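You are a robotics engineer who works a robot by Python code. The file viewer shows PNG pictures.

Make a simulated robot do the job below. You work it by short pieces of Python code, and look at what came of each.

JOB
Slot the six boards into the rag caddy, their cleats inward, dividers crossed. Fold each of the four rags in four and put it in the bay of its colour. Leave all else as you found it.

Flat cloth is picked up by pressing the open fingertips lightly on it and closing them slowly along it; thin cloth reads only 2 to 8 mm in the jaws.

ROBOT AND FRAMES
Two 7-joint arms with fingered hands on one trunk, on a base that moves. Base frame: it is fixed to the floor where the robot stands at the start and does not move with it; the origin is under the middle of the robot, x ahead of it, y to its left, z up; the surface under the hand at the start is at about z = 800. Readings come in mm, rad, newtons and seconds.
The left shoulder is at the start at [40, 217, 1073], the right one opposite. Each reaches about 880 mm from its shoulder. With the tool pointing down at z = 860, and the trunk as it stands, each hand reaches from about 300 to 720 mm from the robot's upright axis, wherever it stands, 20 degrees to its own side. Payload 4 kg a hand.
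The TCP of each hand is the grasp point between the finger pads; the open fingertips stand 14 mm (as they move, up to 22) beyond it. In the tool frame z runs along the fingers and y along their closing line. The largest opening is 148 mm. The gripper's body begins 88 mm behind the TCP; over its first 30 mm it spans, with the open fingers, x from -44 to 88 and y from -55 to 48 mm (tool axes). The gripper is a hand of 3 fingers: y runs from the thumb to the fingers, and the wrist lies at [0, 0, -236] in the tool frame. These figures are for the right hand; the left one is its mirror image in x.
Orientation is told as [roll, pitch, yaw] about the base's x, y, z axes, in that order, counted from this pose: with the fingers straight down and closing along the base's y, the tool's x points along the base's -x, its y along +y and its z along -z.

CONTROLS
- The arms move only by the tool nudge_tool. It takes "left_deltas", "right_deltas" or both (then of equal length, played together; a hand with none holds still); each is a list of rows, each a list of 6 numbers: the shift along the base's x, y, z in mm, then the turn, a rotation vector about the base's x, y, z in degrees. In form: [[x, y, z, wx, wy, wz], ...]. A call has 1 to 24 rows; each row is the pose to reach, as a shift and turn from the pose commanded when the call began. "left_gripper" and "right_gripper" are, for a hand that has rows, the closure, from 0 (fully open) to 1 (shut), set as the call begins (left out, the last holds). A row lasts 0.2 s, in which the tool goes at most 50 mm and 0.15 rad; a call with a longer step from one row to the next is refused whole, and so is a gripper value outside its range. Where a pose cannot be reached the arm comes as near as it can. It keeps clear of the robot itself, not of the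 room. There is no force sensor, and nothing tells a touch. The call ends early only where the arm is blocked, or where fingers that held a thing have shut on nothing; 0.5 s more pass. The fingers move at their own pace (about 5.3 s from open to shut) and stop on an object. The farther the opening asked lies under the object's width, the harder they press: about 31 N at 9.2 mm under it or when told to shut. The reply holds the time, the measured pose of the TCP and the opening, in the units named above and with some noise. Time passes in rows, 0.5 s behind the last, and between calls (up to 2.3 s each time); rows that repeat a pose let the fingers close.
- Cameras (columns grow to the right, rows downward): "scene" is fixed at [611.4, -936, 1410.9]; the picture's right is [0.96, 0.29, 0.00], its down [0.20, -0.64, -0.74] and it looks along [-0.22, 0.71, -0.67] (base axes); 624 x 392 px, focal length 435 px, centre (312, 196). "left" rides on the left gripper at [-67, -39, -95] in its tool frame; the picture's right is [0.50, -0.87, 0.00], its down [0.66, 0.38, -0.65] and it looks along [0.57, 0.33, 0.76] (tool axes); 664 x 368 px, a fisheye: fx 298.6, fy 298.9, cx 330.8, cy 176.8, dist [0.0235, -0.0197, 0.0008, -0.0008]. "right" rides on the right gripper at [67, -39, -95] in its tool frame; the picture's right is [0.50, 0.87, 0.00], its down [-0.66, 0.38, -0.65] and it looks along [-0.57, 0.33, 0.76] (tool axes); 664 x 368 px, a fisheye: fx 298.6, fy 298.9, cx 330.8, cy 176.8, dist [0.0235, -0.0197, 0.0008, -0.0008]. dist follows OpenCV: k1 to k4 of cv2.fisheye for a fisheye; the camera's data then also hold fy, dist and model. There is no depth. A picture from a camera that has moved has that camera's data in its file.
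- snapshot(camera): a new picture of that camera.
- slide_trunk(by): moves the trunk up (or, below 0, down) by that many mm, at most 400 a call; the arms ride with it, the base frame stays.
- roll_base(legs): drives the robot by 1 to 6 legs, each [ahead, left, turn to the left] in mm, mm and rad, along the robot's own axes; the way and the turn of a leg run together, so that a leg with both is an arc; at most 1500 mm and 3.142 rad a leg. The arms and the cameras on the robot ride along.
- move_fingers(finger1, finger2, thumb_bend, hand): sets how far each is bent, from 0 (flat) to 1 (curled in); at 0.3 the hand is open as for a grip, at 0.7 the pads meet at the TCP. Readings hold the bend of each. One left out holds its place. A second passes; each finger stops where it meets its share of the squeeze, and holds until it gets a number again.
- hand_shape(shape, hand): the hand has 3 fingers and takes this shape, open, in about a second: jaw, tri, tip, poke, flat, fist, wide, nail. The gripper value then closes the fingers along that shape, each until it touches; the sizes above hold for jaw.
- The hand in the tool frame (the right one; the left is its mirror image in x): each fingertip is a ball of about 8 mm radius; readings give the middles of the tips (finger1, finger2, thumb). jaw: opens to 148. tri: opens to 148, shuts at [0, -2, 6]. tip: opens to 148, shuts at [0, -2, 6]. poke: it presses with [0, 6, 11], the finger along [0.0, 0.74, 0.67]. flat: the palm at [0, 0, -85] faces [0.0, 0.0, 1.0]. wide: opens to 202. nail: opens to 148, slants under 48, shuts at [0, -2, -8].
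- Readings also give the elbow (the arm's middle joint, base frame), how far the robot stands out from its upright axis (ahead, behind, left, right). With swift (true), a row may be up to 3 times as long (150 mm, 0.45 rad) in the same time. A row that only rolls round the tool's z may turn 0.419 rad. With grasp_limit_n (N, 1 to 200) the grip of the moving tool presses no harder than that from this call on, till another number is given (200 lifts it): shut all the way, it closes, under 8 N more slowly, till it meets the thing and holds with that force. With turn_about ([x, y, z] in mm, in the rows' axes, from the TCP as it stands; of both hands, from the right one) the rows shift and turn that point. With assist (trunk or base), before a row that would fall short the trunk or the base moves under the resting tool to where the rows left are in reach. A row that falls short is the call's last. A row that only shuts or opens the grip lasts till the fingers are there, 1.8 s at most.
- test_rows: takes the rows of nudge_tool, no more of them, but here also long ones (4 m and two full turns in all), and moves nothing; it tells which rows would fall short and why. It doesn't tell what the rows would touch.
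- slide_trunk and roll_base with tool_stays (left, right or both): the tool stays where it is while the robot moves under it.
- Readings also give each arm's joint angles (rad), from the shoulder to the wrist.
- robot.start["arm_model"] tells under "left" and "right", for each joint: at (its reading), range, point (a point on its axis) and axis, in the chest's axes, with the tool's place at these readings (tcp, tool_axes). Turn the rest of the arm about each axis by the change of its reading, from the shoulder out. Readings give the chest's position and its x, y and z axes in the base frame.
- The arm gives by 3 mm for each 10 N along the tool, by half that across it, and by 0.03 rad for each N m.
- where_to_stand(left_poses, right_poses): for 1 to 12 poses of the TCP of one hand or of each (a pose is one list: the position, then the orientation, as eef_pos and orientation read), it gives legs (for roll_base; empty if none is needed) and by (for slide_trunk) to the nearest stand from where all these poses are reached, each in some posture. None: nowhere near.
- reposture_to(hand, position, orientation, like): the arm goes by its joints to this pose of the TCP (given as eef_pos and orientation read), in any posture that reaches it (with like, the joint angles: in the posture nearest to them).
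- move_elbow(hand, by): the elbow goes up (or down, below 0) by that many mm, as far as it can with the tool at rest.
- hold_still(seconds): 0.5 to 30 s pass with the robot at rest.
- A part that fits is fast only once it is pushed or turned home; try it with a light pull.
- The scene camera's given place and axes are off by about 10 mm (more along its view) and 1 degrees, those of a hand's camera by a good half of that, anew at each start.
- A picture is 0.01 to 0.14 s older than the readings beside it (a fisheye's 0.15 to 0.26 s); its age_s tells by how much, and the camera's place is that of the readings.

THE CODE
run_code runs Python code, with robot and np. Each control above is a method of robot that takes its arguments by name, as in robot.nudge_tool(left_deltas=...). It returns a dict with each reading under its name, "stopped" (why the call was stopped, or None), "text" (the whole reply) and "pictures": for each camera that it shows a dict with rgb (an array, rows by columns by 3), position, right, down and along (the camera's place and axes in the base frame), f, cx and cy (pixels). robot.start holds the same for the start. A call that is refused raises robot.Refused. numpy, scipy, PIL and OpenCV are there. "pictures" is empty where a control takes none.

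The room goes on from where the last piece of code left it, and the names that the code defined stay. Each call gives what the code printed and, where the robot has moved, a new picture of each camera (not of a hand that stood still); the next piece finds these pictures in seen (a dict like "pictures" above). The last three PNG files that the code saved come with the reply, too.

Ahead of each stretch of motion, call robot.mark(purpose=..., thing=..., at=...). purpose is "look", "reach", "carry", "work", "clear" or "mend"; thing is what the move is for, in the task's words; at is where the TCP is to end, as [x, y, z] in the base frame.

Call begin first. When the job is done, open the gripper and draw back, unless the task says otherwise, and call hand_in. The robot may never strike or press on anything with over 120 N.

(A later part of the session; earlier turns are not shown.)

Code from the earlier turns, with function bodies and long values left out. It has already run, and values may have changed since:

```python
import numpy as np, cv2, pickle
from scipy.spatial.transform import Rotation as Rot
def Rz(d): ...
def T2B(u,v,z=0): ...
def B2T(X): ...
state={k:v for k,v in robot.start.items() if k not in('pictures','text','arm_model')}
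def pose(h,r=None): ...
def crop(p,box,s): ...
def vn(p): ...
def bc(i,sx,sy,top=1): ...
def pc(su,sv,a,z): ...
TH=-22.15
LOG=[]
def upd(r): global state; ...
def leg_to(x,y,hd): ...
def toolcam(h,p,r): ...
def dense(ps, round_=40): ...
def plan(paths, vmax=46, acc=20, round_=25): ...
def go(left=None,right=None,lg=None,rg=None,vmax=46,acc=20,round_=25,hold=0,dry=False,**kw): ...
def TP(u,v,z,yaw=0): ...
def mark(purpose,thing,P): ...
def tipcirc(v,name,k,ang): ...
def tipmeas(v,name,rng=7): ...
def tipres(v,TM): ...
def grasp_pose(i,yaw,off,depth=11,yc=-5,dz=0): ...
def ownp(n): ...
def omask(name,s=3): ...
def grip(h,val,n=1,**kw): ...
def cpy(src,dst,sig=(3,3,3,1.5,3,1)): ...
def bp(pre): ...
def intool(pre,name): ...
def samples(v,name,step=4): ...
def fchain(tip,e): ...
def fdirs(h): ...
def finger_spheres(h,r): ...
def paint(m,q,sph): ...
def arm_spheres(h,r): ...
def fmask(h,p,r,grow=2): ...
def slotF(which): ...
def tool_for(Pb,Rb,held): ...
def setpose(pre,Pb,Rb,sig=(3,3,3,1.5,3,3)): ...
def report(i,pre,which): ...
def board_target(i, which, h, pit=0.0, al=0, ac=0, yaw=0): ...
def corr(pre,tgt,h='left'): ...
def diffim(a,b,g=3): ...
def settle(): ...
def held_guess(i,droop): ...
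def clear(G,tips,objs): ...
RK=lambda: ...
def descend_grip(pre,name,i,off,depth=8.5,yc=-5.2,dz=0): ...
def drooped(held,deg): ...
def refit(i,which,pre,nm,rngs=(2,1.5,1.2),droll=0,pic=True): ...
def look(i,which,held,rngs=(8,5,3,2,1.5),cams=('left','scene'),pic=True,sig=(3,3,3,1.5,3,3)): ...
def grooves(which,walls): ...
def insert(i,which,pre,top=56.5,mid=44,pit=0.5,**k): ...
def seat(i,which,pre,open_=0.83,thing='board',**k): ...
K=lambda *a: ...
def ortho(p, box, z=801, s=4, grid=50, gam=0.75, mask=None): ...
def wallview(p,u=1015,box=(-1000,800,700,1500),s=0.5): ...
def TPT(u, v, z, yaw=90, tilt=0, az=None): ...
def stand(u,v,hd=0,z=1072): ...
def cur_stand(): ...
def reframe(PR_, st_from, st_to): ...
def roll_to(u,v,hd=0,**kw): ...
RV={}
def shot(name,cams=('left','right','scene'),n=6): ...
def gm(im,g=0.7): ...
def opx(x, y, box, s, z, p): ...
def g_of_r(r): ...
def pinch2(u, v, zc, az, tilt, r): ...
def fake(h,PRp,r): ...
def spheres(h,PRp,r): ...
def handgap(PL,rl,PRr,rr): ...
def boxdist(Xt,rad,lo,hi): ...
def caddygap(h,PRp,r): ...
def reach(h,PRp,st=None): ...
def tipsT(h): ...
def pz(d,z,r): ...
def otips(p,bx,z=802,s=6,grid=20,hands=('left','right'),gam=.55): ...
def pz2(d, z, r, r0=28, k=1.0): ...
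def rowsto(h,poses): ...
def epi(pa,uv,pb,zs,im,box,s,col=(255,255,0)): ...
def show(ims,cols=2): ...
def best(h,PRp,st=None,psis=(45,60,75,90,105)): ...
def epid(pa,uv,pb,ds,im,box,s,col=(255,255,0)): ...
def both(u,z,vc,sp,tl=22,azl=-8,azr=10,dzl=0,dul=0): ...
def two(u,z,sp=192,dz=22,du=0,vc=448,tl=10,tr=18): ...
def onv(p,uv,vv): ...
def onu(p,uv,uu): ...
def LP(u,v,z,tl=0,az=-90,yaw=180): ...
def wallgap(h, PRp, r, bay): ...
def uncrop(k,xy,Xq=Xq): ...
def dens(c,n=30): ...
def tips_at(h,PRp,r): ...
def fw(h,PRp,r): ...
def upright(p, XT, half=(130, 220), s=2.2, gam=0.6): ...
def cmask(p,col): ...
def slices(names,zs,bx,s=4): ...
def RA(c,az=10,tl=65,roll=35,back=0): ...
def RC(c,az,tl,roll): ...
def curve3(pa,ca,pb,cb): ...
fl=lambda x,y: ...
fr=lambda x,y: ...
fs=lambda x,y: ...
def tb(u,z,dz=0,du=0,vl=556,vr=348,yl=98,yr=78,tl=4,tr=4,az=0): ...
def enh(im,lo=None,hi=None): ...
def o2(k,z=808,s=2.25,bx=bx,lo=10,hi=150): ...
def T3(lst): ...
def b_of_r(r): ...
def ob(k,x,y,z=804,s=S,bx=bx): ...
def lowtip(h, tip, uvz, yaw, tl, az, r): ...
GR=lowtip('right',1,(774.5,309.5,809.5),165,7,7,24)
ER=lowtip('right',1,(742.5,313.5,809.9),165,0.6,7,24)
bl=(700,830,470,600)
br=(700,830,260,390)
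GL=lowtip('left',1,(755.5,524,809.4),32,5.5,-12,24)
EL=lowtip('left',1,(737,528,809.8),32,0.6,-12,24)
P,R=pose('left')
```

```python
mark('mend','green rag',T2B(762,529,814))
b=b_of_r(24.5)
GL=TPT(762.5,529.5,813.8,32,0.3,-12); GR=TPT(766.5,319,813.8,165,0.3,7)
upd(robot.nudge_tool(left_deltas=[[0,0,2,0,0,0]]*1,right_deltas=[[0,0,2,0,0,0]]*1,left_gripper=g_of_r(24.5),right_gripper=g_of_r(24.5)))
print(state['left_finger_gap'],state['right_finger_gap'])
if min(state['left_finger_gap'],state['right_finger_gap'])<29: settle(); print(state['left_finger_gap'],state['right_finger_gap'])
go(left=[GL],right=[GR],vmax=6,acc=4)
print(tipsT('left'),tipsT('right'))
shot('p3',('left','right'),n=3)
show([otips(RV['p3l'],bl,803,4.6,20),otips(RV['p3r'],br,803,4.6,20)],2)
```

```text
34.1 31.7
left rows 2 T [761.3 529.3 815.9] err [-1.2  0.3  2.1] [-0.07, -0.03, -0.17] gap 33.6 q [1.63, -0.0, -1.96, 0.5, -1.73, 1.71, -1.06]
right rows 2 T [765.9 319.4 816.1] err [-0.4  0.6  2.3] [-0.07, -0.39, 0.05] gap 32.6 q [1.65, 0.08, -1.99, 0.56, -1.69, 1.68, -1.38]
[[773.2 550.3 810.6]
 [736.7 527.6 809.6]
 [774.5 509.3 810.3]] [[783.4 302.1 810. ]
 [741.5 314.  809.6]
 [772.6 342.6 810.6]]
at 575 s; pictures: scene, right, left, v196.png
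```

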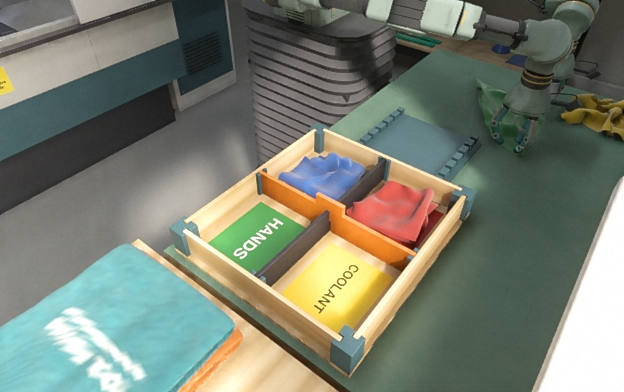

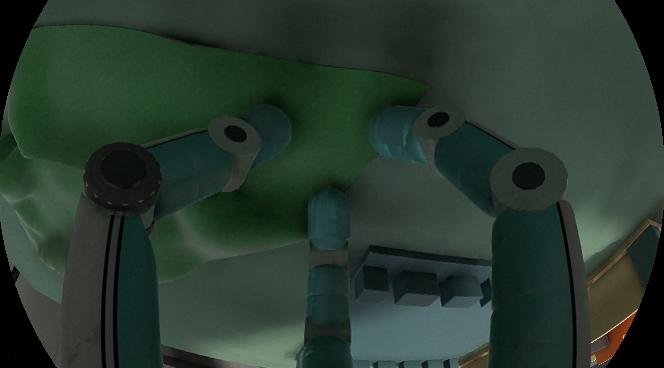

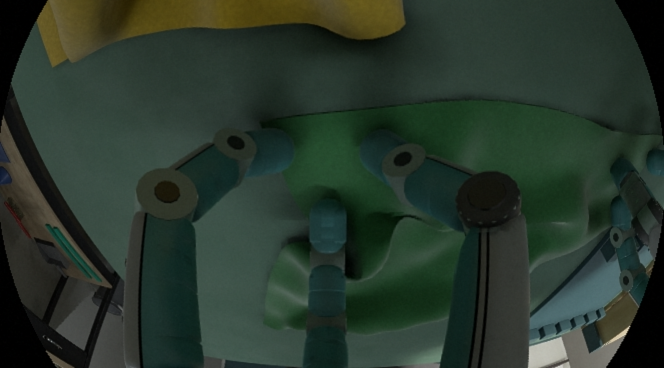

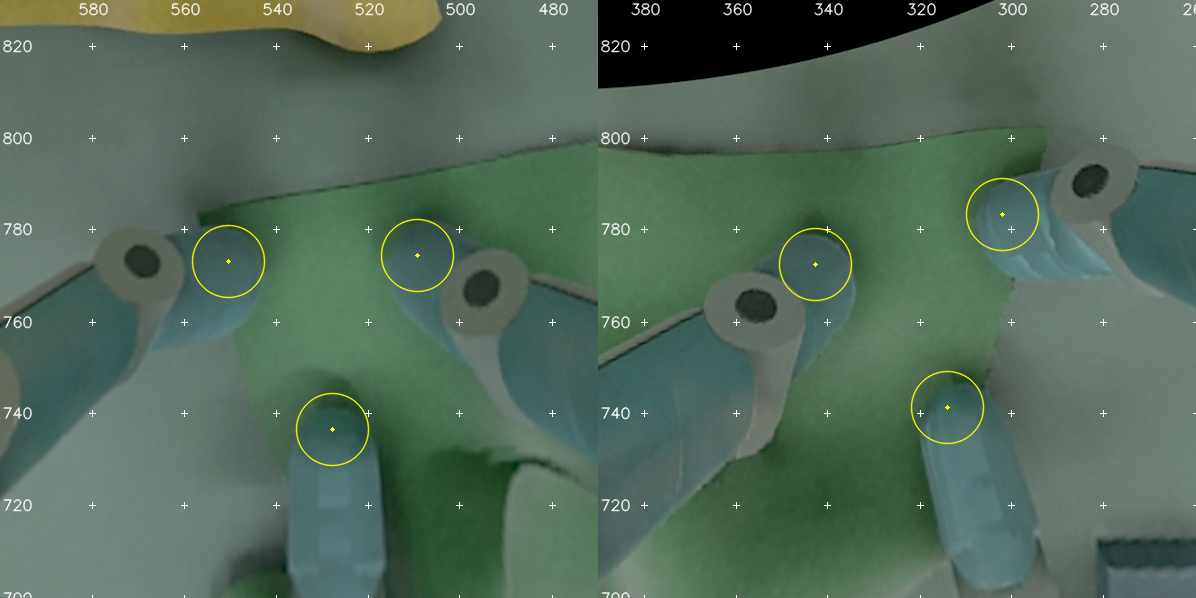

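```python
mark('work','green rag',T2B(745,530,860))
for h in ('left','right'):
    upd(robot.move_fingers(finger1=0.72,finger2=0.72,thumb_bend=0.72,hand=h))
for h in ('left','right'): print(tipsT(h),state[h+'_bend'],state[h+'_finger_gap'])
shot('p4',('left','right'),n=3)
show([gm(crop(RV[k],(200,60,480,280),3),.55) for k in('p4l','p4r')],2)
```

```text
[[764.1 537.7 809.5]
 [750.  528.6 809.6]
 [763.6 524.1 810.7]] [0.7, 0.69, 0.7] 0.0
[[771.7 312.8 811.3]
 [756.6 317.5 808.6]
 [767.4 325.5 810.3]] [0.7, 0.7, 0.7] 0.0
at 577 s; pictures: scene, right, left, v197.png
```

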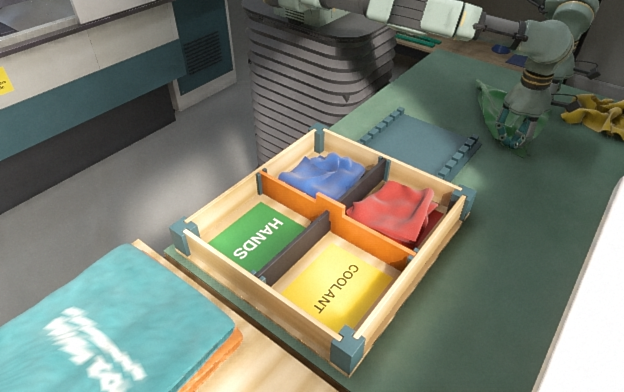

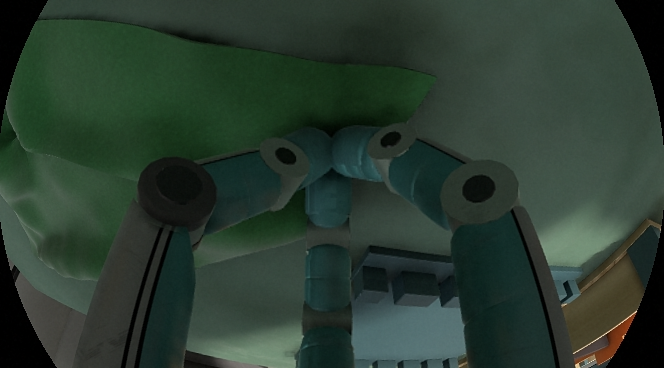

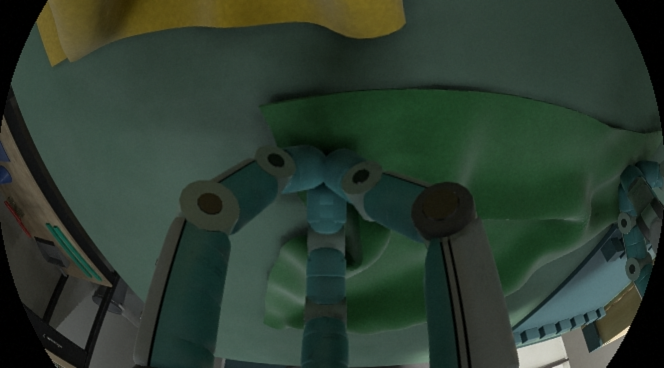

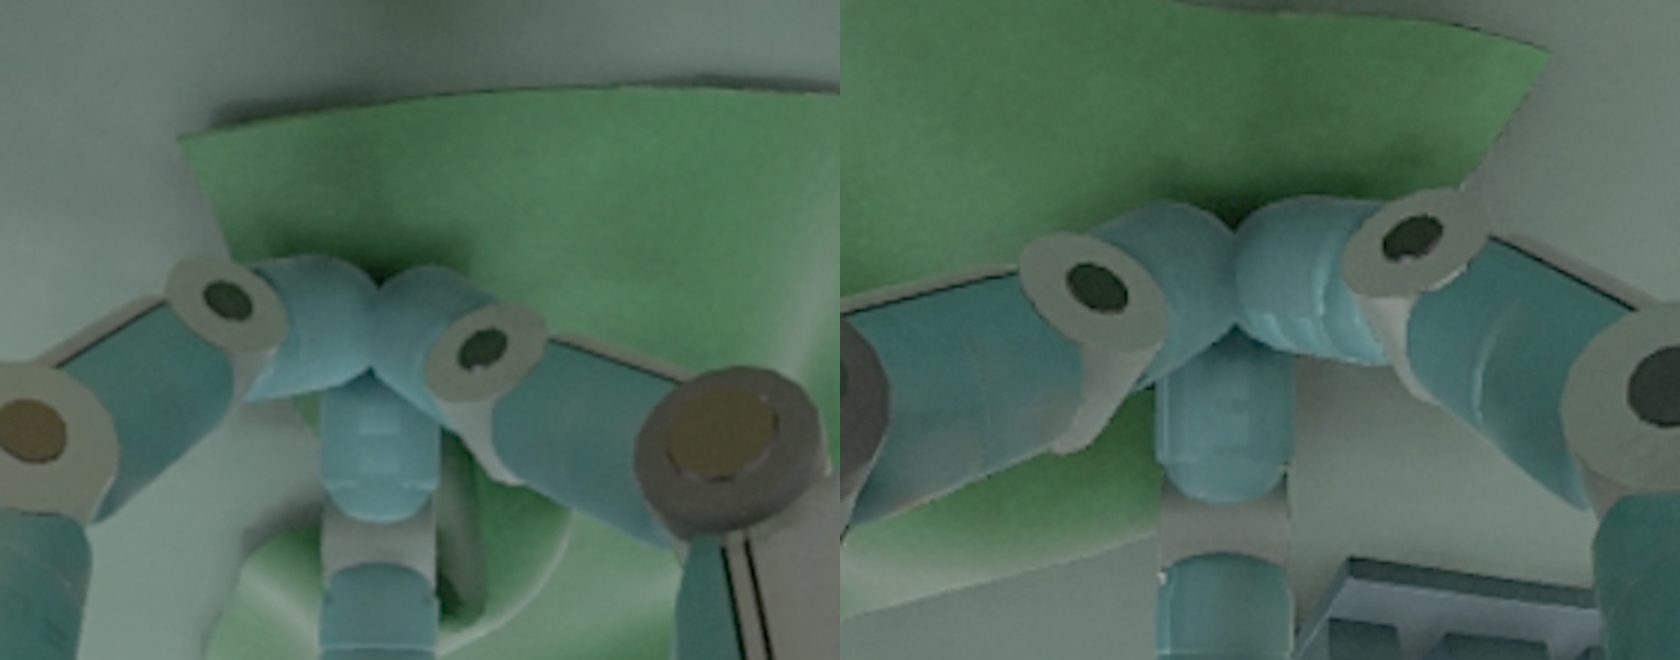

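```python
r=robot.snapshot(camera='left'); print([k for k in r.keys()]); print(r['text'][:1500])
```

```text
['stopped', 'text', 'taken', 'pictures']
taken
at 577 s; pictures: none, as the robot has not moved
```

```python
def lean(h):
    z=pose(h)[1][:,2]@Rz(TH); return np.degrees(z[:2]).round(2)
for h in ('left','right'): print(h,state[h+'_fingertips'],lean(h),B2T(pose(h)[0]))
GL=TPT(763,527,822,32,0.8,168); GR=TPT(771,321,822,165,0.8,187)
print(reach('left',GL),reach('right',GR))
mark('mend','green rag',GL[0])
go(left=[GL],right=[GR],vmax=3,acc=3,lg=g_of_r(29),rg=g_of_r(29),hold=3)
log={'left':[],'right':[]}
for i in range(2):
    for h in log: log[h].append((np.array(state[h+'_fingertips']),tipsT(h),lean(h)))
    if i<1: settle()
for h in log:
    for a in log[h]: print(h,a[0][:,2],a[1][:,2],a[2],state[h+'_finger_gap'])
shot('p5',('left','right'),n=3)
show([otips(RV['p5l'],bl,803,4.6,20),otips(RV['p5r'],br,803,4.6,20)],2)
```

```text
left [[-7.4, 5.5, 6.3], [9.4, 5.2, 6.1], [0.3, -5.8, 5.1]] [ 0.3 -0.1] [760.7 529.2 815.8]
right [[7.3, 4.4, 4.0], [-8.5, 3.8, 6.6], [-0.1, -6.7, 5.0]] [0.3 0.1] [765.8 319.  815.3]
649.3639988394208 649.5688019050648
left rows 6 T [765.3 526.6 820. ] err [ 2.  -1.2 -2. ] [-0.06, 0.1, 0.35] gap 43.0 q [1.59, -0.13, -2.0, 0.2, -1.72, 1.83, -1.27]
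right rows 6 T [772.4 321.9 820.6] err [ 1.7  0.3 -1.4] [0.21, -0.22, 0.04] gap 44.4 q [1.61, -0.04, -2.0, 0.27, -1.71, 1.81, -1.59]
left [6.1 5.6 5.9] [813.7 814.8 813.8] [-0.9  0.1] 42.5
left [6.1 5.6 5.9] [813.8 814.9 813.9] [-0.9  0.1] 42.5
right [5.3 4.9 5.3] [815.  816.  815.3] [-0.7  0.2] 44.4
right [5.3 4.9 5.3] [815.1 816.1 815.4] [-0.7  0.2] 44.4
at 580 s; pictures: scene, right, left, v198.png
```

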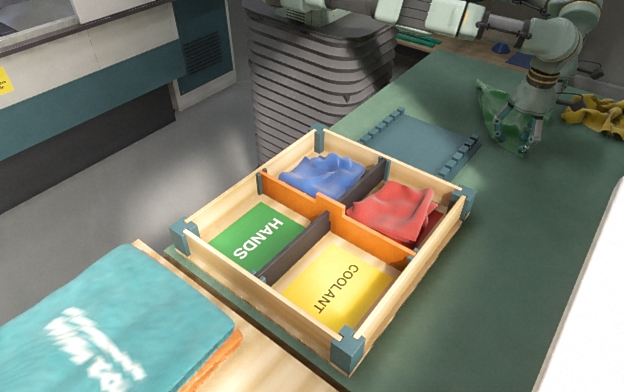

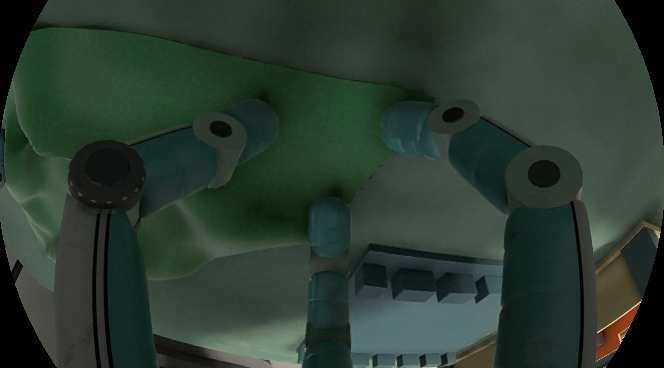

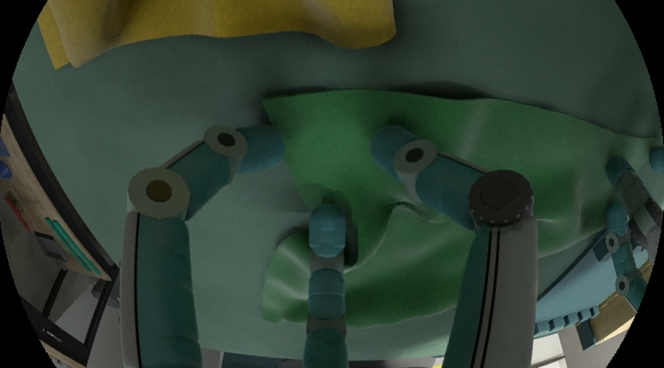

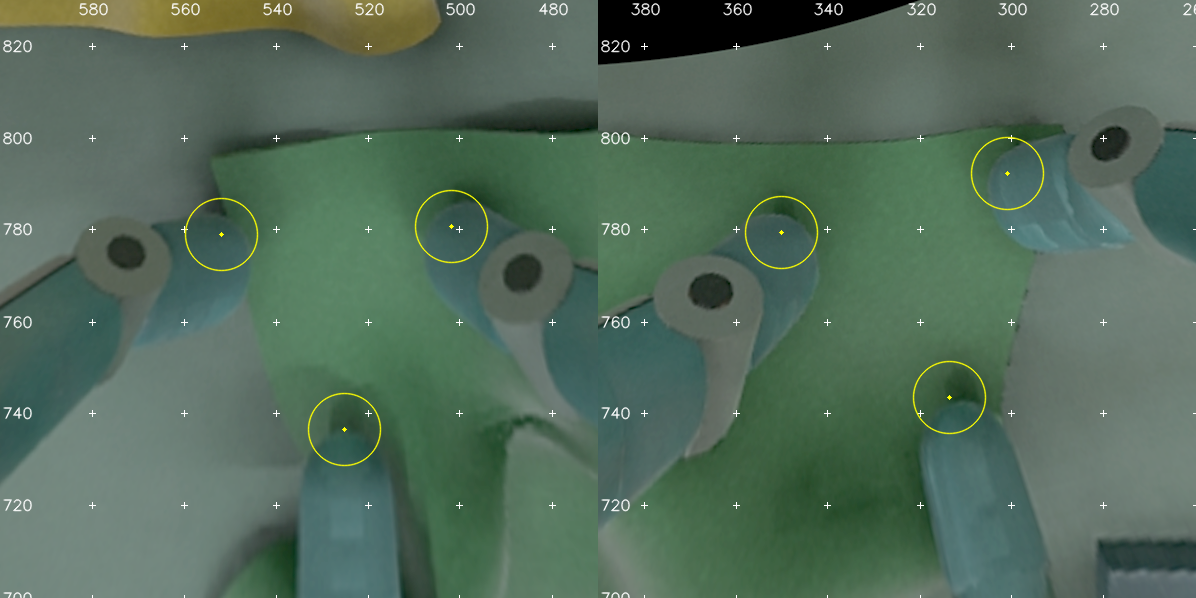

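```python
def TR(h,dT,R=None):
    # row from a table-frame shift and (optional) new orientation
    rot=np.zeros(3) if R is None else np.degrees(Rot.from_matrix(R@pose(h)[1].T).as_rotvec())
    return [float(x) for x in np.r_[T2B(*dT),rot]]
RL=TPT(0,0,0,32,0.6,168)[1]; RR=TPT(0,0,0,165,0.5,187)[1]
zl=811.4-pose('left')[0][2]; zr=811.4-pose('right')[0][2]
L=[TR('left',(1,-5,-2)),TR('left',(1,-5,zl*0.7)),TR('left',(1,-5,zl),RL),TR('left',(-3,-4,zl),RL),TR('left',(-8,-3,zl),RL),TR('left',(-12,-2,zl),RL)]
Rr=[TR('right',(0,0,-2)),TR('right',(0,0,zr*0.7)),TR('right',(0,0,zr),RR),TR('right',(-4,0,zr),RR),TR('right',(-9,0,zr),RR),TR('right',(-13,0,zr),RR)]
mark('work','green rag',T2B(753,525,816))
upd(robot.nudge_tool(left_deltas=L,right_deltas=Rr))
for h in ('left','right'): print(h,tipsT(h)[:,2],lean(h),B2T(pose(h)[0]),state[h+'_bend'])
shot('p6',('left','right'),n=3)
show([otips(RV['p6l'],bl,803,4.6,20),otips(RV['p6r'],br,803,4.6,20)],2)
```

```text
left [811.1 812.1 811.3] [-0.7  0. ] [765.  522.7 817.4] [0.59, 0.59, 0.58]
right [813.3 812.8 812.3] [-0.7  0.2] [771.2 321.8 814.6] [0.66, 0.66, 0.61]
at 582 s; pictures: scene, right, left, v199.png
```

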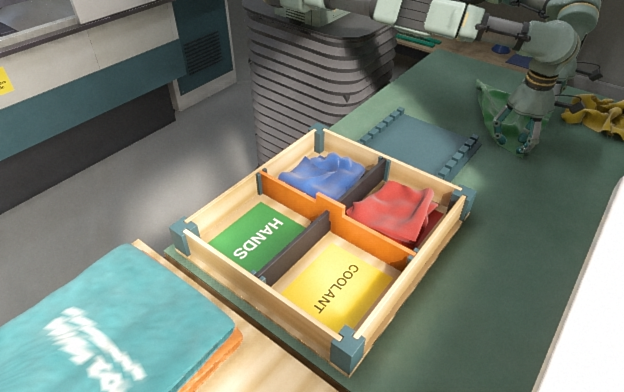

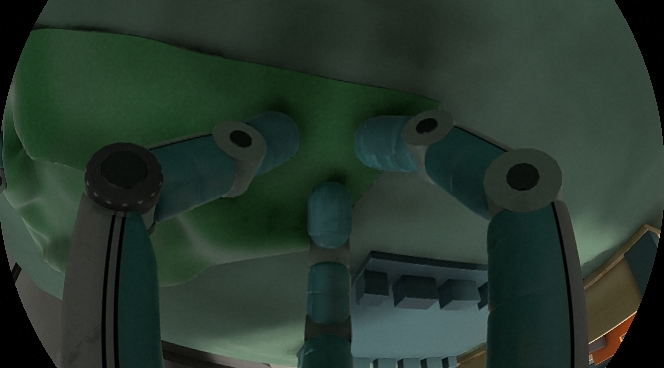

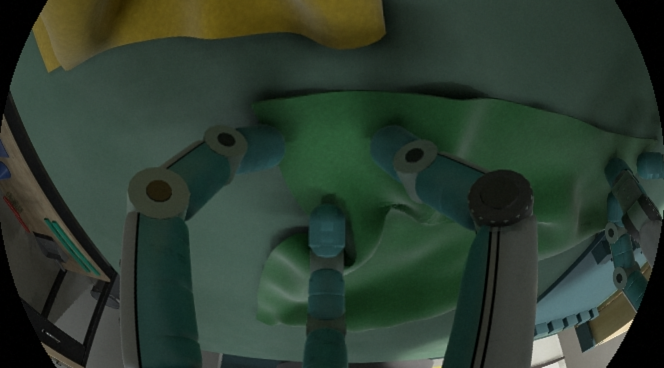

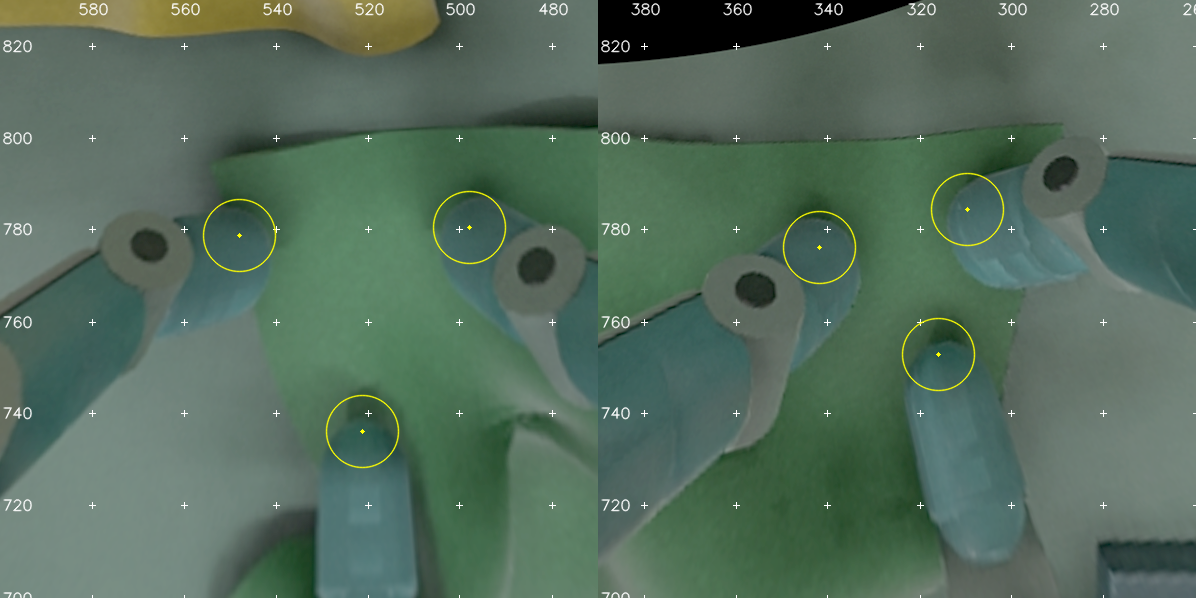

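```python
r=settle(); print(r['text'])
for s in LOG[-14:]:
    print(s['time'],B2T(s['right_eef_pos']),s['right_bend'],np.array(s['right_fingertips'])[:,2],s['right_finger_gap'],'|',B2T(s['left_eef_pos']),s['left_bend'],np.array(s['left_fingertips'])[:,2])
shot('p7',('right',),n=3)
show([gm(crop(RV[k],(150,40,560,300),2.2),.55) for k in('p3r','p5r','p6r','p7r')],2)
```

```text
time: 582.5
left_eef_pos: [905.3, 195.6, 817.6]
left_orientation: [0.005, 0.011, 0.178]
left_finger_gap: 42.5
left_shape: jaw
left_bend: [0.59, 0.59, 0.58]
left_fingertips: [[-25.2, 14.0, 6.1], [25.1, 14.0, 5.6], [0.1, -29.2, 5.9]]
left_joint angles: [1.578, -0.155, -1.998, 0.155, -1.724, 1.838, -1.288]
left_elbow: [670.0, 352.0, 1062.0]
right_eef_pos: [835.5, 7.6, 815.8]
right_orientation: [0.0, -0.01, 2.494]
right_finger_gap: 42.2
right_shape: jaw
right_bend: [0.59, 0.59, 0.59]
right_fingertips: [[24.0, 13.8, 6.2], [-24.9, 15.0, 5.1], [0.8, -29.2, 5.7]]
right_joint angles: [1.607, -0.012, -1.991, 0.339, -1.707, 1.775, -1.543]
right_elbow: [557.0, 54.0, 1072.0]
trunk travel left (down, up): [-240.0, 265.0]
robot x, y, heading: [256.3, 381.0, -0.388]
stands out: [790.0, 280.0, 280.0, 280.0]
chest position: [257.5, 376.2, 1070.7]
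chest axes: [[0.9255, -0.3786, -0.0056], [0.3786, 0.9256, 0.0003], [0.0051, -0.0024, 1.0]]
565.8 [765.5 319.9 816. ] [0.61, 0.61, 0.61] [6.2 6.1 6.6] 32.2 | [758.5 546.2 816.1] [0.71, 0.7, 0.7] [3.5 5.2 6.1]
568.5 [765.1 319.8 816.2] [0.61, 0.62, 0.61] [6.2 6.  6.6] 31.7 | [780.4 525.  836.3] [0.62, 0.62, 0.61] [6.  6.1 5.4]
569.4 [765.  319.7 816.2] [0.61, 0.62, 0.61] [6.2 5.8 6.6] 31.9 | [778.4 524.4 817.8] [0.62, 0.62, 0.61] [6.  6.1 5.4]
570.9 [765.  319.6 816.1] [0.62, 0.61, 0.61] [6.2 5.8 6.6] 32.6 | [761.7 528.7 815.9] [0.62, 0.62, 0.61] [6.  6.7 5.4]
572.5 [764.7 319.7 816.3] [0.62, 0.61, 0.61] [6.2 5.8 6.6] 31.9 | [760.7 528.8 815.7] [0.7, 0.7, 0.71] [6.4 6.3 5.3]
573.3 [764.8 319.7 815.4] [0.7, 0.7, 0.71] [4.3 4.7 4.4] 0.0 | [760.6 528.5 815.7] [0.7, 0.7, 0.71] [6.4 6.3 5.3]
574.1 [764.7 319.7 817.6] [0.61, 0.61, 0.62] [6.3 6.2 5.6] 31.7 | [760.5 528.5 817.4] [0.6, 0.61, 0.62] [5.9 5.9 5.7]
575.0 [765.9 319.4 816.1] [0.61, 0.61, 0.61] [6.3 6.2 5.6] 32.6 | [761.3 529.3 815.9] [0.61, 0.61, 0.61] [5.3 6.2 5.7]
576.3 [766.  319.4 816. ] [0.61, 0.61, 0.61] [6.3 6.2 5.6] 32.9 | [760.7 529.3 815.8] [0.7, 0.69, 0.7] [6.3 6.1 5.1]
577.4 [765.8 319.  815.3] [0.7, 0.7, 0.7] [4.  6.6 5. ] 0.0 | [760.7 529.2 815.8] [0.7, 0.69, 0.7] [6.3 6.1 5.1]
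579.8 [772.4 321.9 820.6] [0.59, 0.58, 0.58] [5.3 4.9 5.3] 44.4 | [765.3 526.6 820. ] [0.59, 0.59, 0.58] [6.1 5.6 5.9]
580.3 [772.  321.9 820.7] [0.59, 0.59, 0.58] [5.3 4.9 5.3] 44.4 | [765.3 526.6 820.1] [0.59, 0.59, 0.58] [6.1 5.6 5.9]
581.5 [771.2 321.8 814.6] [0.66, 0.66, 0.61] [1.1 2.  2.3] 37.2 | [765.  522.7 817.4] [0.59, 0.59, 0.58] [6.1 5.6 5.9]
582.5 [771.  322.  815.8] [0.59, 0.59, 0.59] [6.2 5.1 5.7] 42.2 | [764.7 522.5 817.6] [0.59, 0.59, 0.58] [6.1 5.6 5.9]
at 582 s; pictures: scene, v200.png
```

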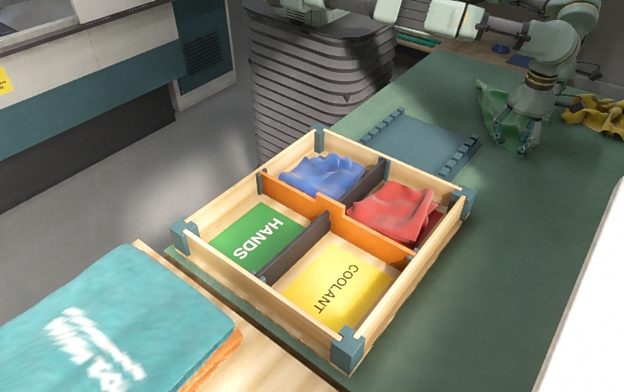

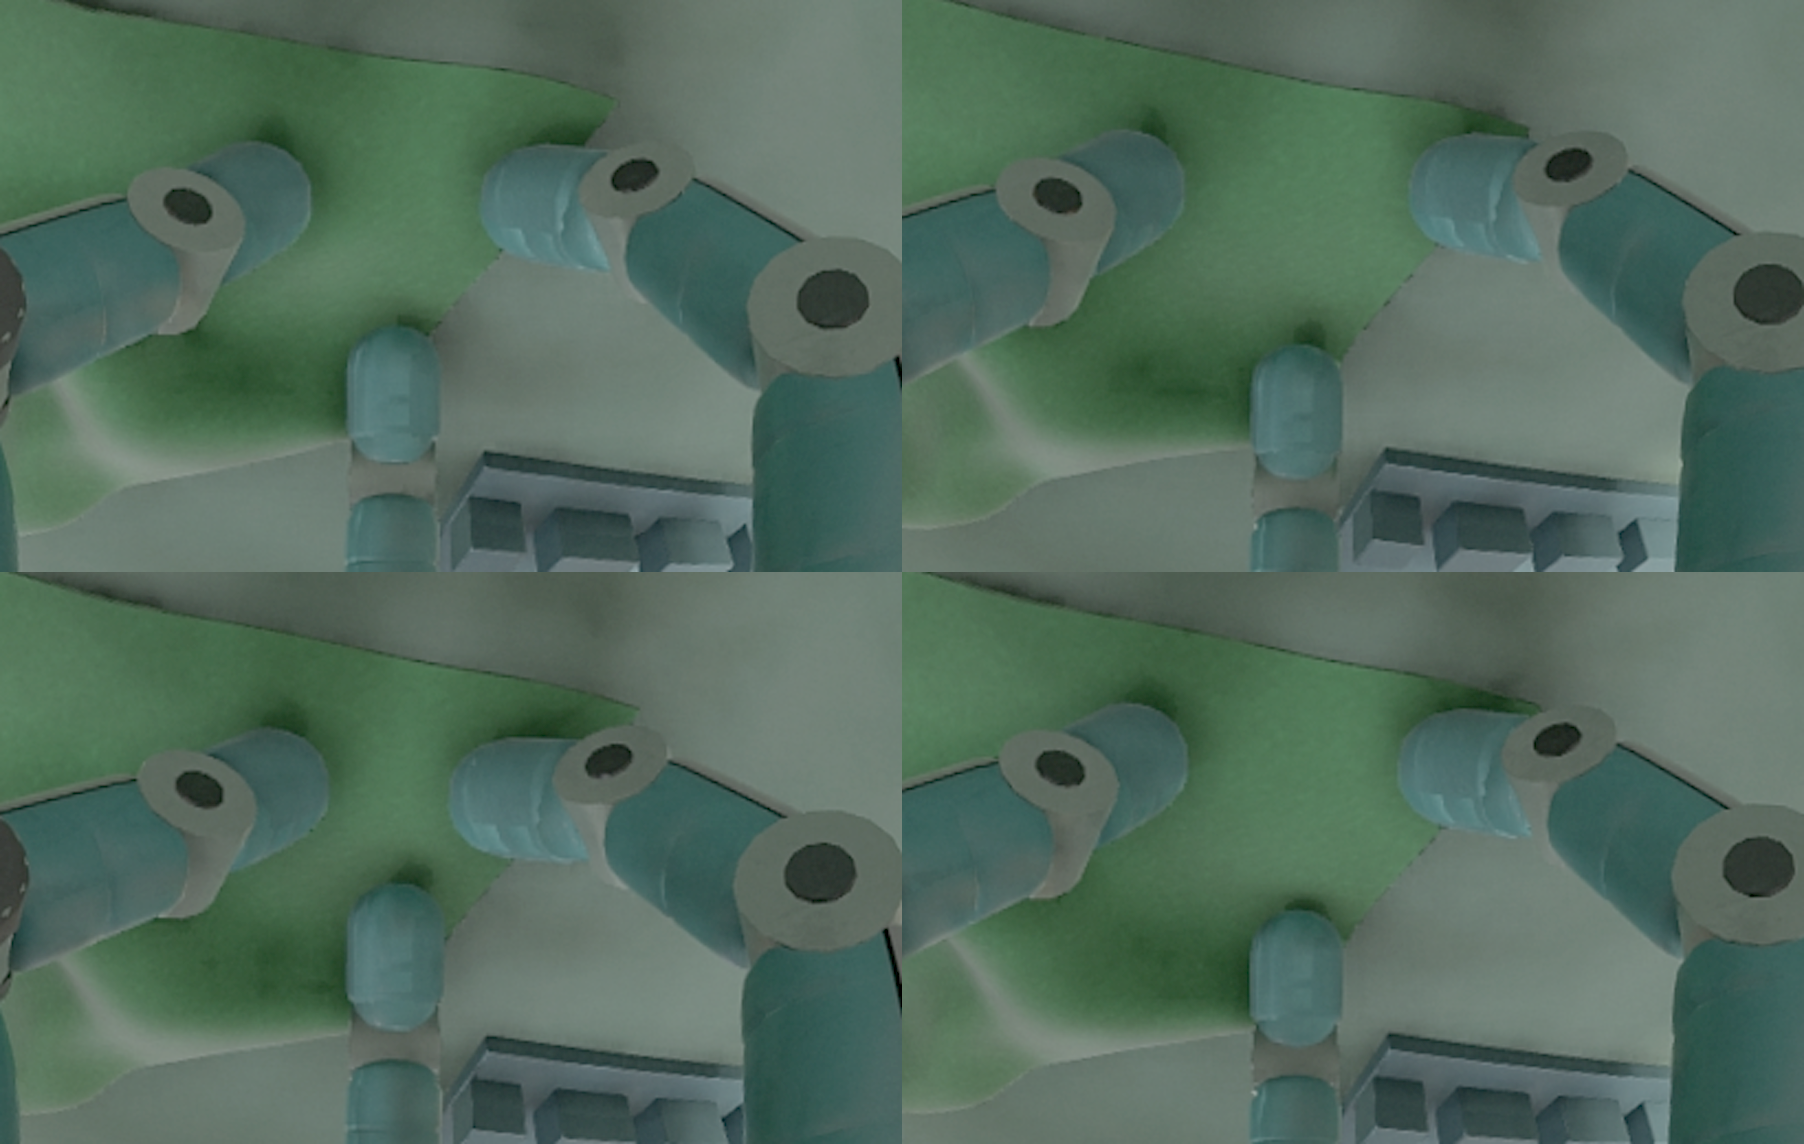

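```python
for h in ('left','right'):
    print(h)
    for i in range(1,len(LOG)):
        a,b=LOG[i-1],LOG[i]
        if h+'_bend' not in a or a['time']<250: continue
        if min(a[h+'_bend'])<0.665 and min(b[h+'_bend'])>0.665 and b[h+'_eef_pos'][2]<835:
            for s in (LOG[i-2],a,b,LOG[min(i+1,len(LOG)-1)]):
                P,R=pose(h,s); t=B2T(np.array(s[h+'_fingertips'])@R.T+P)
                print('  ',s['time'],B2T(P),np.degrees((R[:,2]@Rz(TH))[:2]).round(1),s[h+'_bend'],t[:,2],s[h+'_finger_gap'])
            print()
```

```text
left
   269.2 [574.3 587.5 898.5] [7.8 0.1] [0.56, 0.56, 0.56] [890.8 891.1 897.2] 52.6
   272.5 [616.3 549.7 817.2] [ 0.  -1.8] [0.56, 0.56, 0.56] [811.3 811.6 812.3] 52.6
   277.1 [616.1 549.7 818. ] [ 0.  -1.8] [0.69, 0.68, 0.7] [811.8 811.2 810.9] 0.0
   280.0 [616.7 540.2 877.5] [ 0.  -1.8] [0.69, 0.69, 0.7] [871.3 869.9 870.4] 0.0

   296.3 [621.7 532.4 817.3] [-0.1 -3.5] [0.69, 0.69, 0.48] [811.9 811.2 808.1] 39.1
   297.4 [622.1 532.3 816.8] [-0.2 -4. ] [0.69, 0.69, 0.64] [811.4 810.7 810.2] 9.4
   298.7 [622.  531.9 818.3] [-0.2 -4.1] [0.71, 0.71, 0.67] [811.1 812.3 810.2] 0.5
   300.5 [620.  529.6 878.3] [ 0.1 -3.8] [0.71, 0.71, 0.67] [871.  872.3 870.3] 0.5

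   333.1 [849.5 -73.5 822.2] [22.6 -4.8] [0.59, 0.59, 0.59] [808.3 813.8 827.8] 41.0
   333.6 [849.7 -73.5 822.1] [22.6 -4.8] [0.6, 0.59, 0.59] [808.2 813.7 827.7] 41.3
   336.0 [849.8 -73.4 821.7] [22.6 -4.8] [0.7, 0.68, 0.7] [812.8 813.3 817.7] 0.0
   338.6 [850.9 -73.3 867.4] [22.6 -4.8] [0.7, 0.68, 0.7] [859.4 856.9 863.5] 0.0

   423.5 [546.8 490.5 823. ] [-10.   -0.2] [0.68, 0.68, 0.53] [819.5 815.8 817.8] 31.7
   424.3 [546.8 490.5 823. ] [-10.   -0.2] [0.68, 0.68, 0.63] [819.5 815.8 816.6] 13.7
   426.1 [547.  490.6 822.6] [-10.   -0.2] [0.7, 0.74, 0.69] [816.5 820.2 818.5] 0.0
   428.2 [555.9 509.6 880.4] [4.1 0. ] [0.69, 0.71, 0.67] [872.6 877.3 876. ] 4.3

   433.8 [548.9 506.2 824.2] [0. 0.] [0.67, 0.68, 0.54] [817.7 819.3 818.2] 30.5
   434.7 [548.7 506.  824.4] [0. 0.] [0.67, 0.68, 0.65] [817.9 819.5 818.1] 11.5
   436.5 [549.3 505.9 824.8] [0.3 0.1] [0.7, 0.72, 0.7] [817.9 819.2 818.7] 0.0
   438.0 [550.9 509.9 867.9] [-0.5 -0.2] [0.69, 0.74, 0.7] [859.8 863.5 863. ] 0.0

   447.7 [618.2 566.6 857. ] [ 0.1 -0. ] [0.61, 0.61, 0.61] [851.1 850.8 850.5] 34.1
   449.2 [616.7 563.5 818.3] [ 3.8 -1.3] [0.62, 0.62, 0.62] [811.7 811.7 814.4] 30.0
   450.6 [616.6 563.4 818.3] [ 3.7 -1.2] [0.7, 0.68, 0.7] [813.5 811.6 813.8] 0.0
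   451.5 [616.6 563.4 818.4] [ 3.7 -1.2] [0.7, 0.68, 0.7] [813.6 811.7 813. ] 0.0

   479.6 [630.7 512.4 817.8] [ 0.6 -4.1] [0.69, 0.69, 0.48] [812.6 812.3 807.9] 39.1
   480.7 [631.4 513.5 817.4] [ 0.6 -4.1] [0.69, 0.68, 0.62] [812.2 810.1 810.7] 13.2
   481.9 [631.4 513.4 818.3] [ 0.5 -4.2] [0.7, 0.7, 0.69] [812.2 813.  809.6] 2.4
   483.4 [631.8 505.7 866.5] [ 0.5 -4.2] [0.7, 0.7, 0.69] [861.  860.9 860. ] 2.2

   545.0 [839.7 427.1 820.3] [20.9 -1.1] [0.6, 0.6, 0.6] [810.  809.5 824.1] 30.7
   545.8 [839.4 427.9 820. ] [20.9 -0.9] [0.64, 0.7, 0.7] [809.1 813.4 819.4] 5.5
   547.4 [839.2 427.4 819.1] [21.1 -1.1] [0.71, 0.69, 0.69] [812.9 812.  816.9] 0.0
   549.3 [816.8 437.8 855. ] [21.1 -1.1] [0.71, 0.69, 0.7] [848.2 847.2 852.8] 0.0

   569.4 [778.4 524.4 817.8] [ 5.3 -1.5] [0.62, 0.62, 0.61] [812.3 809.6 814.1] 32.2
   570.9 [761.7 528.7 815.9] [0.8 0. ] [0.62, 0.62, 0.61] [810.1 808.9 810.7] 32.4
   572.5 [760.7 528.8 815.7] [0.6 0.1] [0.7, 0.7, 0.71] [809.3 809.3 810.4] 0.0
   573.3 [760.6 528.5 815.7] [0.6 0. ] [0.7, 0.7, 0.71] [809.3 809.3 810.4] 0.0

   574.1 [760.5 528.5 817.4] [0.6 0. ] [0.6, 0.61, 0.62] [811.6 811.2 811.8] 34.1
   575.0 [761.3 529.3 815.9] [ 0.3 -0.1] [0.61, 0.61, 0.61] [810.6 809.6 810.3] 33.6
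   576.3 [760.7 529.3 815.8] [ 0.3 -0.1] [0.7, 0.69, 0.7] [809.5 809.6 810.7] 0.0
   577.4 [760.7 529.2 815.8] [ 0.3 -0.1] [0.7, 0.69, 0.7] [809.5 809.6 810.7] 0.0

right
   333.1 [ 847.6 -226.1  820.6] [22.9  4.5] [0.6, 0.62, 0.6] [810.9 810.7 826.1] 37.4
   333.6 [ 847.7 -226.   820.4] [22.9  4.5] [0.6, 0.61, 0.6] [810.7 811.1 825.9] 37.7
   336.0 [ 847.8 -225.2  816.7] [23.   8.3] [0.72, 0.71, 0.7] [810.8 811.8 813.7] 0.0
   338.6 [ 848.  -226.   861.2] [23.   8.4] [0.72, 0.7, 0.7] [855.3 855.3 858.6] 0.0

   449.2 [593.1 367.8 818.1] [2.3 1.6] [0.6, 0.6, 0.6] [811.7 813.  812.8] 36.7
   450.6 [593.6 367.5 817.3] [2.3 1.5] [0.61, 0.6, 0.6] [810.9 811.6 812. ] 37.9
   451.5 [593.1 367.6 818.4] [2.6 1.5] [0.67, 0.7, 0.7] [810.4 813.8 813.6] 2.4
   452.8 [593.4 368.  852. ] [2.8 1.5] [0.67, 0.7, 0.7] [844.2 847.4 847.2] 1.9

   570.9 [765.  319.6 816.1] [0.6 0.1] [0.62, 0.61, 0.61] [810.  810.1 809.6] 32.6
   572.5 [764.7 319.7 816.3] [0.5 0. ] [0.62, 0.61, 0.61] [810.3 810.3 809.8] 31.9
   573.3 [764.8 319.7 815.4] [0.5 0. ] [0.7, 0.7, 0.71] [811.1 810.6 811. ] 0.0
   574.1 [764.7 319.7 817.6] [0.7 0.1] [0.61, 0.61, 0.62] [811.5 811.1 812.1] 31.7

   575.0 [765.9 319.4 816.1] [0.7 0.1] [0.61, 0.61, 0.61] [810.  809.6 810.6] 32.6
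   576.3 [766.  319.4 816. ] [0.4 0.2] [0.61, 0.61, 0.61] [809.7 809.6 810.5] 32.9
   577.4 [765.8 319.  815.3] [0.3 0.1] [0.7, 0.7, 0.7] [811.3 808.6 810.3] 0.0
   579.8 [772.4 321.9 820.6] [-0.7  0.2] [0.59, 0.58, 0.58] [815.  816.  815.3] 44.4
at 582 s; pictures: none, as the robot has not moved
```

```python
mark('work','green rag',pose('right')[0])
r=upd(robot.nudge_tool(right_deltas=[[0,0,-1,0,0,0],[0,0,-2,0,0,0],[0,0,-2.4,0,0,0]]))
print(B2T(pose('right')[0]),lean('right'),state['right_bend'],tipsT('right')[:,2])
r=upd(robot.nudge_tool(right_deltas=[[0,0,0,0,0,0]]*5,right_gripper=g_of_r(18),grasp_limit_n=7))
print(B2T(pose('right')[0]),lean('right'),state['right_bend'],tipsT('right')[:,2],state['right_finger_gap'])
shot('p8',('right',),n=3)
show([gm(crop(RV['p8r'],(150,40,560,300),2.2),.55),otips(RV['p8r'],br,803,4.6,20)],2)
```

```text
[771.8 322.5 815.8] [-0.5  0.1] [0.59, 0.59, 0.59] [810.6 810.9 810.1]
[772.2 323.  813.8] [-0.6  0.3] [0.7, 0.69, 0.65] [810.5 810.8 809.9] 21.4
at 585 s; pictures: scene, right, v201.png
```

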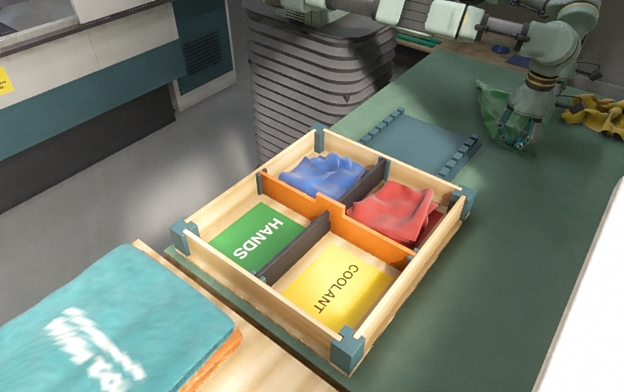

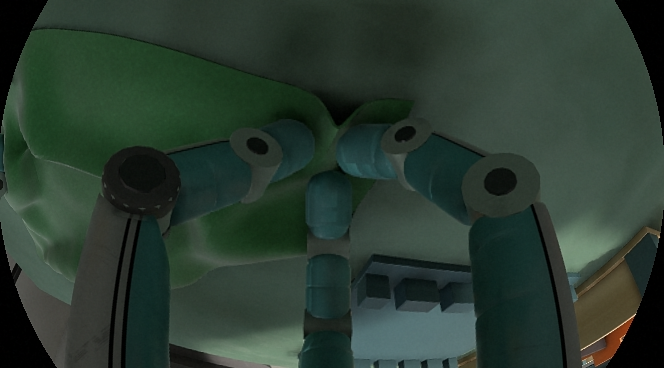

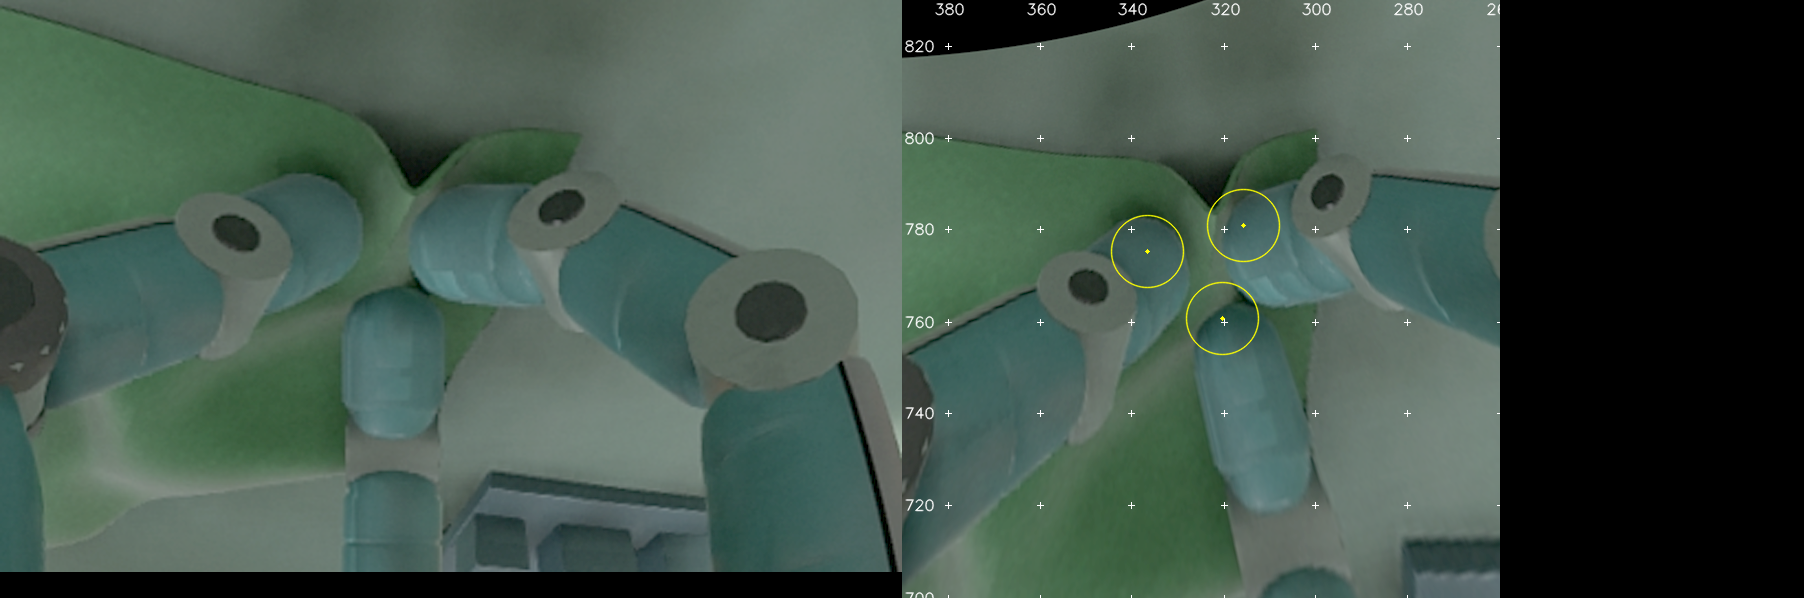

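```python
r=upd(robot.nudge_tool(right_deltas=[[0,0,0,0,0,0]],right_gripper=g_of_r(12),grasp_limit_n=200))
upd(robot.move_fingers(finger1=0.72,finger2=0.72,thumb_bend=0.72,hand='right'))
print(B2T(pose('right')[0]),lean('right'),state['right_bend'],tipsT('right')[:,2],state['right_finger_gap'])
# left: lean forward so the near tip bears, slide nearer, level again
print(state.get('stopped'),B2T(pose('left')[0]))
P,R=pose('left'); PT=B2T(P)
A=lowtip('left',1,(739,524,813),32,3,-12,29); B=lowtip('left',1,(739,524,807.6),32,3,-12,29)
C=lowtip('left',1,(724,527,807.4),32,1.2,-12,29); D=TPT(747,530,811.8,32,0.6,168)
print([round(reach('left',x)) for x in (A,B,C,D)],tips_at('left',B,29))
mark('work','green rag',D[0])
go(left=[A,B,C,D],dry=True)
```

```text
[771.9 322.3 814.8] [-0.6  0.2] [0.7, 0.71, 0.69] [809.3 810.3 810. ] 0.0
None [764.3 522.6 817.7]
[638, 638, 630, 631] [[781.5 550.6 809.5]
 [739.  524.  807.6]
 [783.3 500.4 810.1]]
3 rows; every row is in reach
left fingertips at the last pose, as now bent (base frame): [[913.0, 228.0, 806.0], [864.0, 220.0, 806.0], [896.0, 182.0, 805.0]]
at 587 s; pictures: scene, right
```

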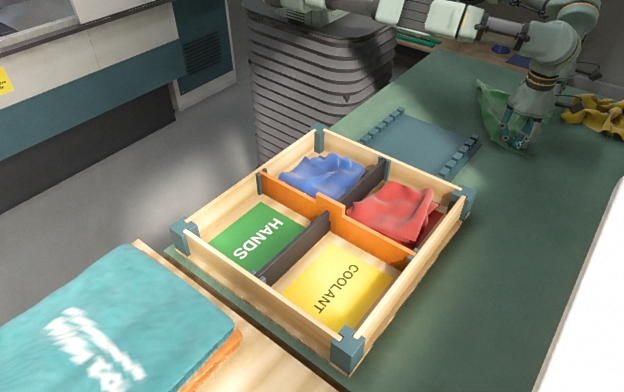

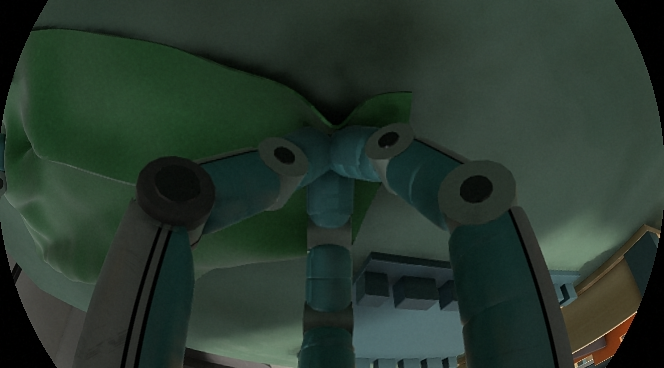

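```python
A=lowtip('left',1,(739.5,521,814),32,3,-12,29)
go(left=[A],vmax=6,acc=4)
B=lowtip('left',1,(739.5,521,807.8),32,3,-12,29); C=lowtip('left',1,(724,525,807.6),32,1.4,-12,29); D=TPT(748,527,811.8,32,0.6,168)
print(tipsT('left'),tips_at('left',C,29),tips_at('left',D,29))
go(left=[B,C,D],vmax=5,acc=3,round_=2)
print(B2T(pose('left')[0]),lean('left'),state['left_bend'],tipsT('left')[:,2])
shot('p9',('left',),n=3)
show([gm(crop(RV['p9l'],(150,40,560,300),2.2),.55),otips(RV['p9l'],bl,803,4.6,20)],2)
```

```text
left rows 5 T [766.7 522.3 821.5] err [-1.2  0.8  0. ] [0.18, 0.07, 0.03] gap 42.5 q [1.65, 0.02, -1.95, 0.58, -1.73, 1.66, -0.98]
[[781.  547.5 815.9]
 [738.4 520.8 814.5]
 [782.4 497.5 816.6]] [[766.6 551.6 808.5]
 [724.  525.  807.6]
 [768.3 501.4 808.8]] [[761.6 552.6 805.7]
 [719.  526.  806.1]
 [763.3 502.4 805.6]]
left rows 8 T [749.5 527.6 815.4] err [1.6 0.  3.6] [-0.36, -0.38, -0.05] gap 42.0 q [1.66, 0.05, -1.96, 0.66, -1.72, 1.68, -0.96]
[749.5 527.6 815.4] [-0.1 -0.1] [0.59, 0.6, 0.58] [809.2 810.7 809.5]
at 591 s; pictures: scene, left, v202.png
```

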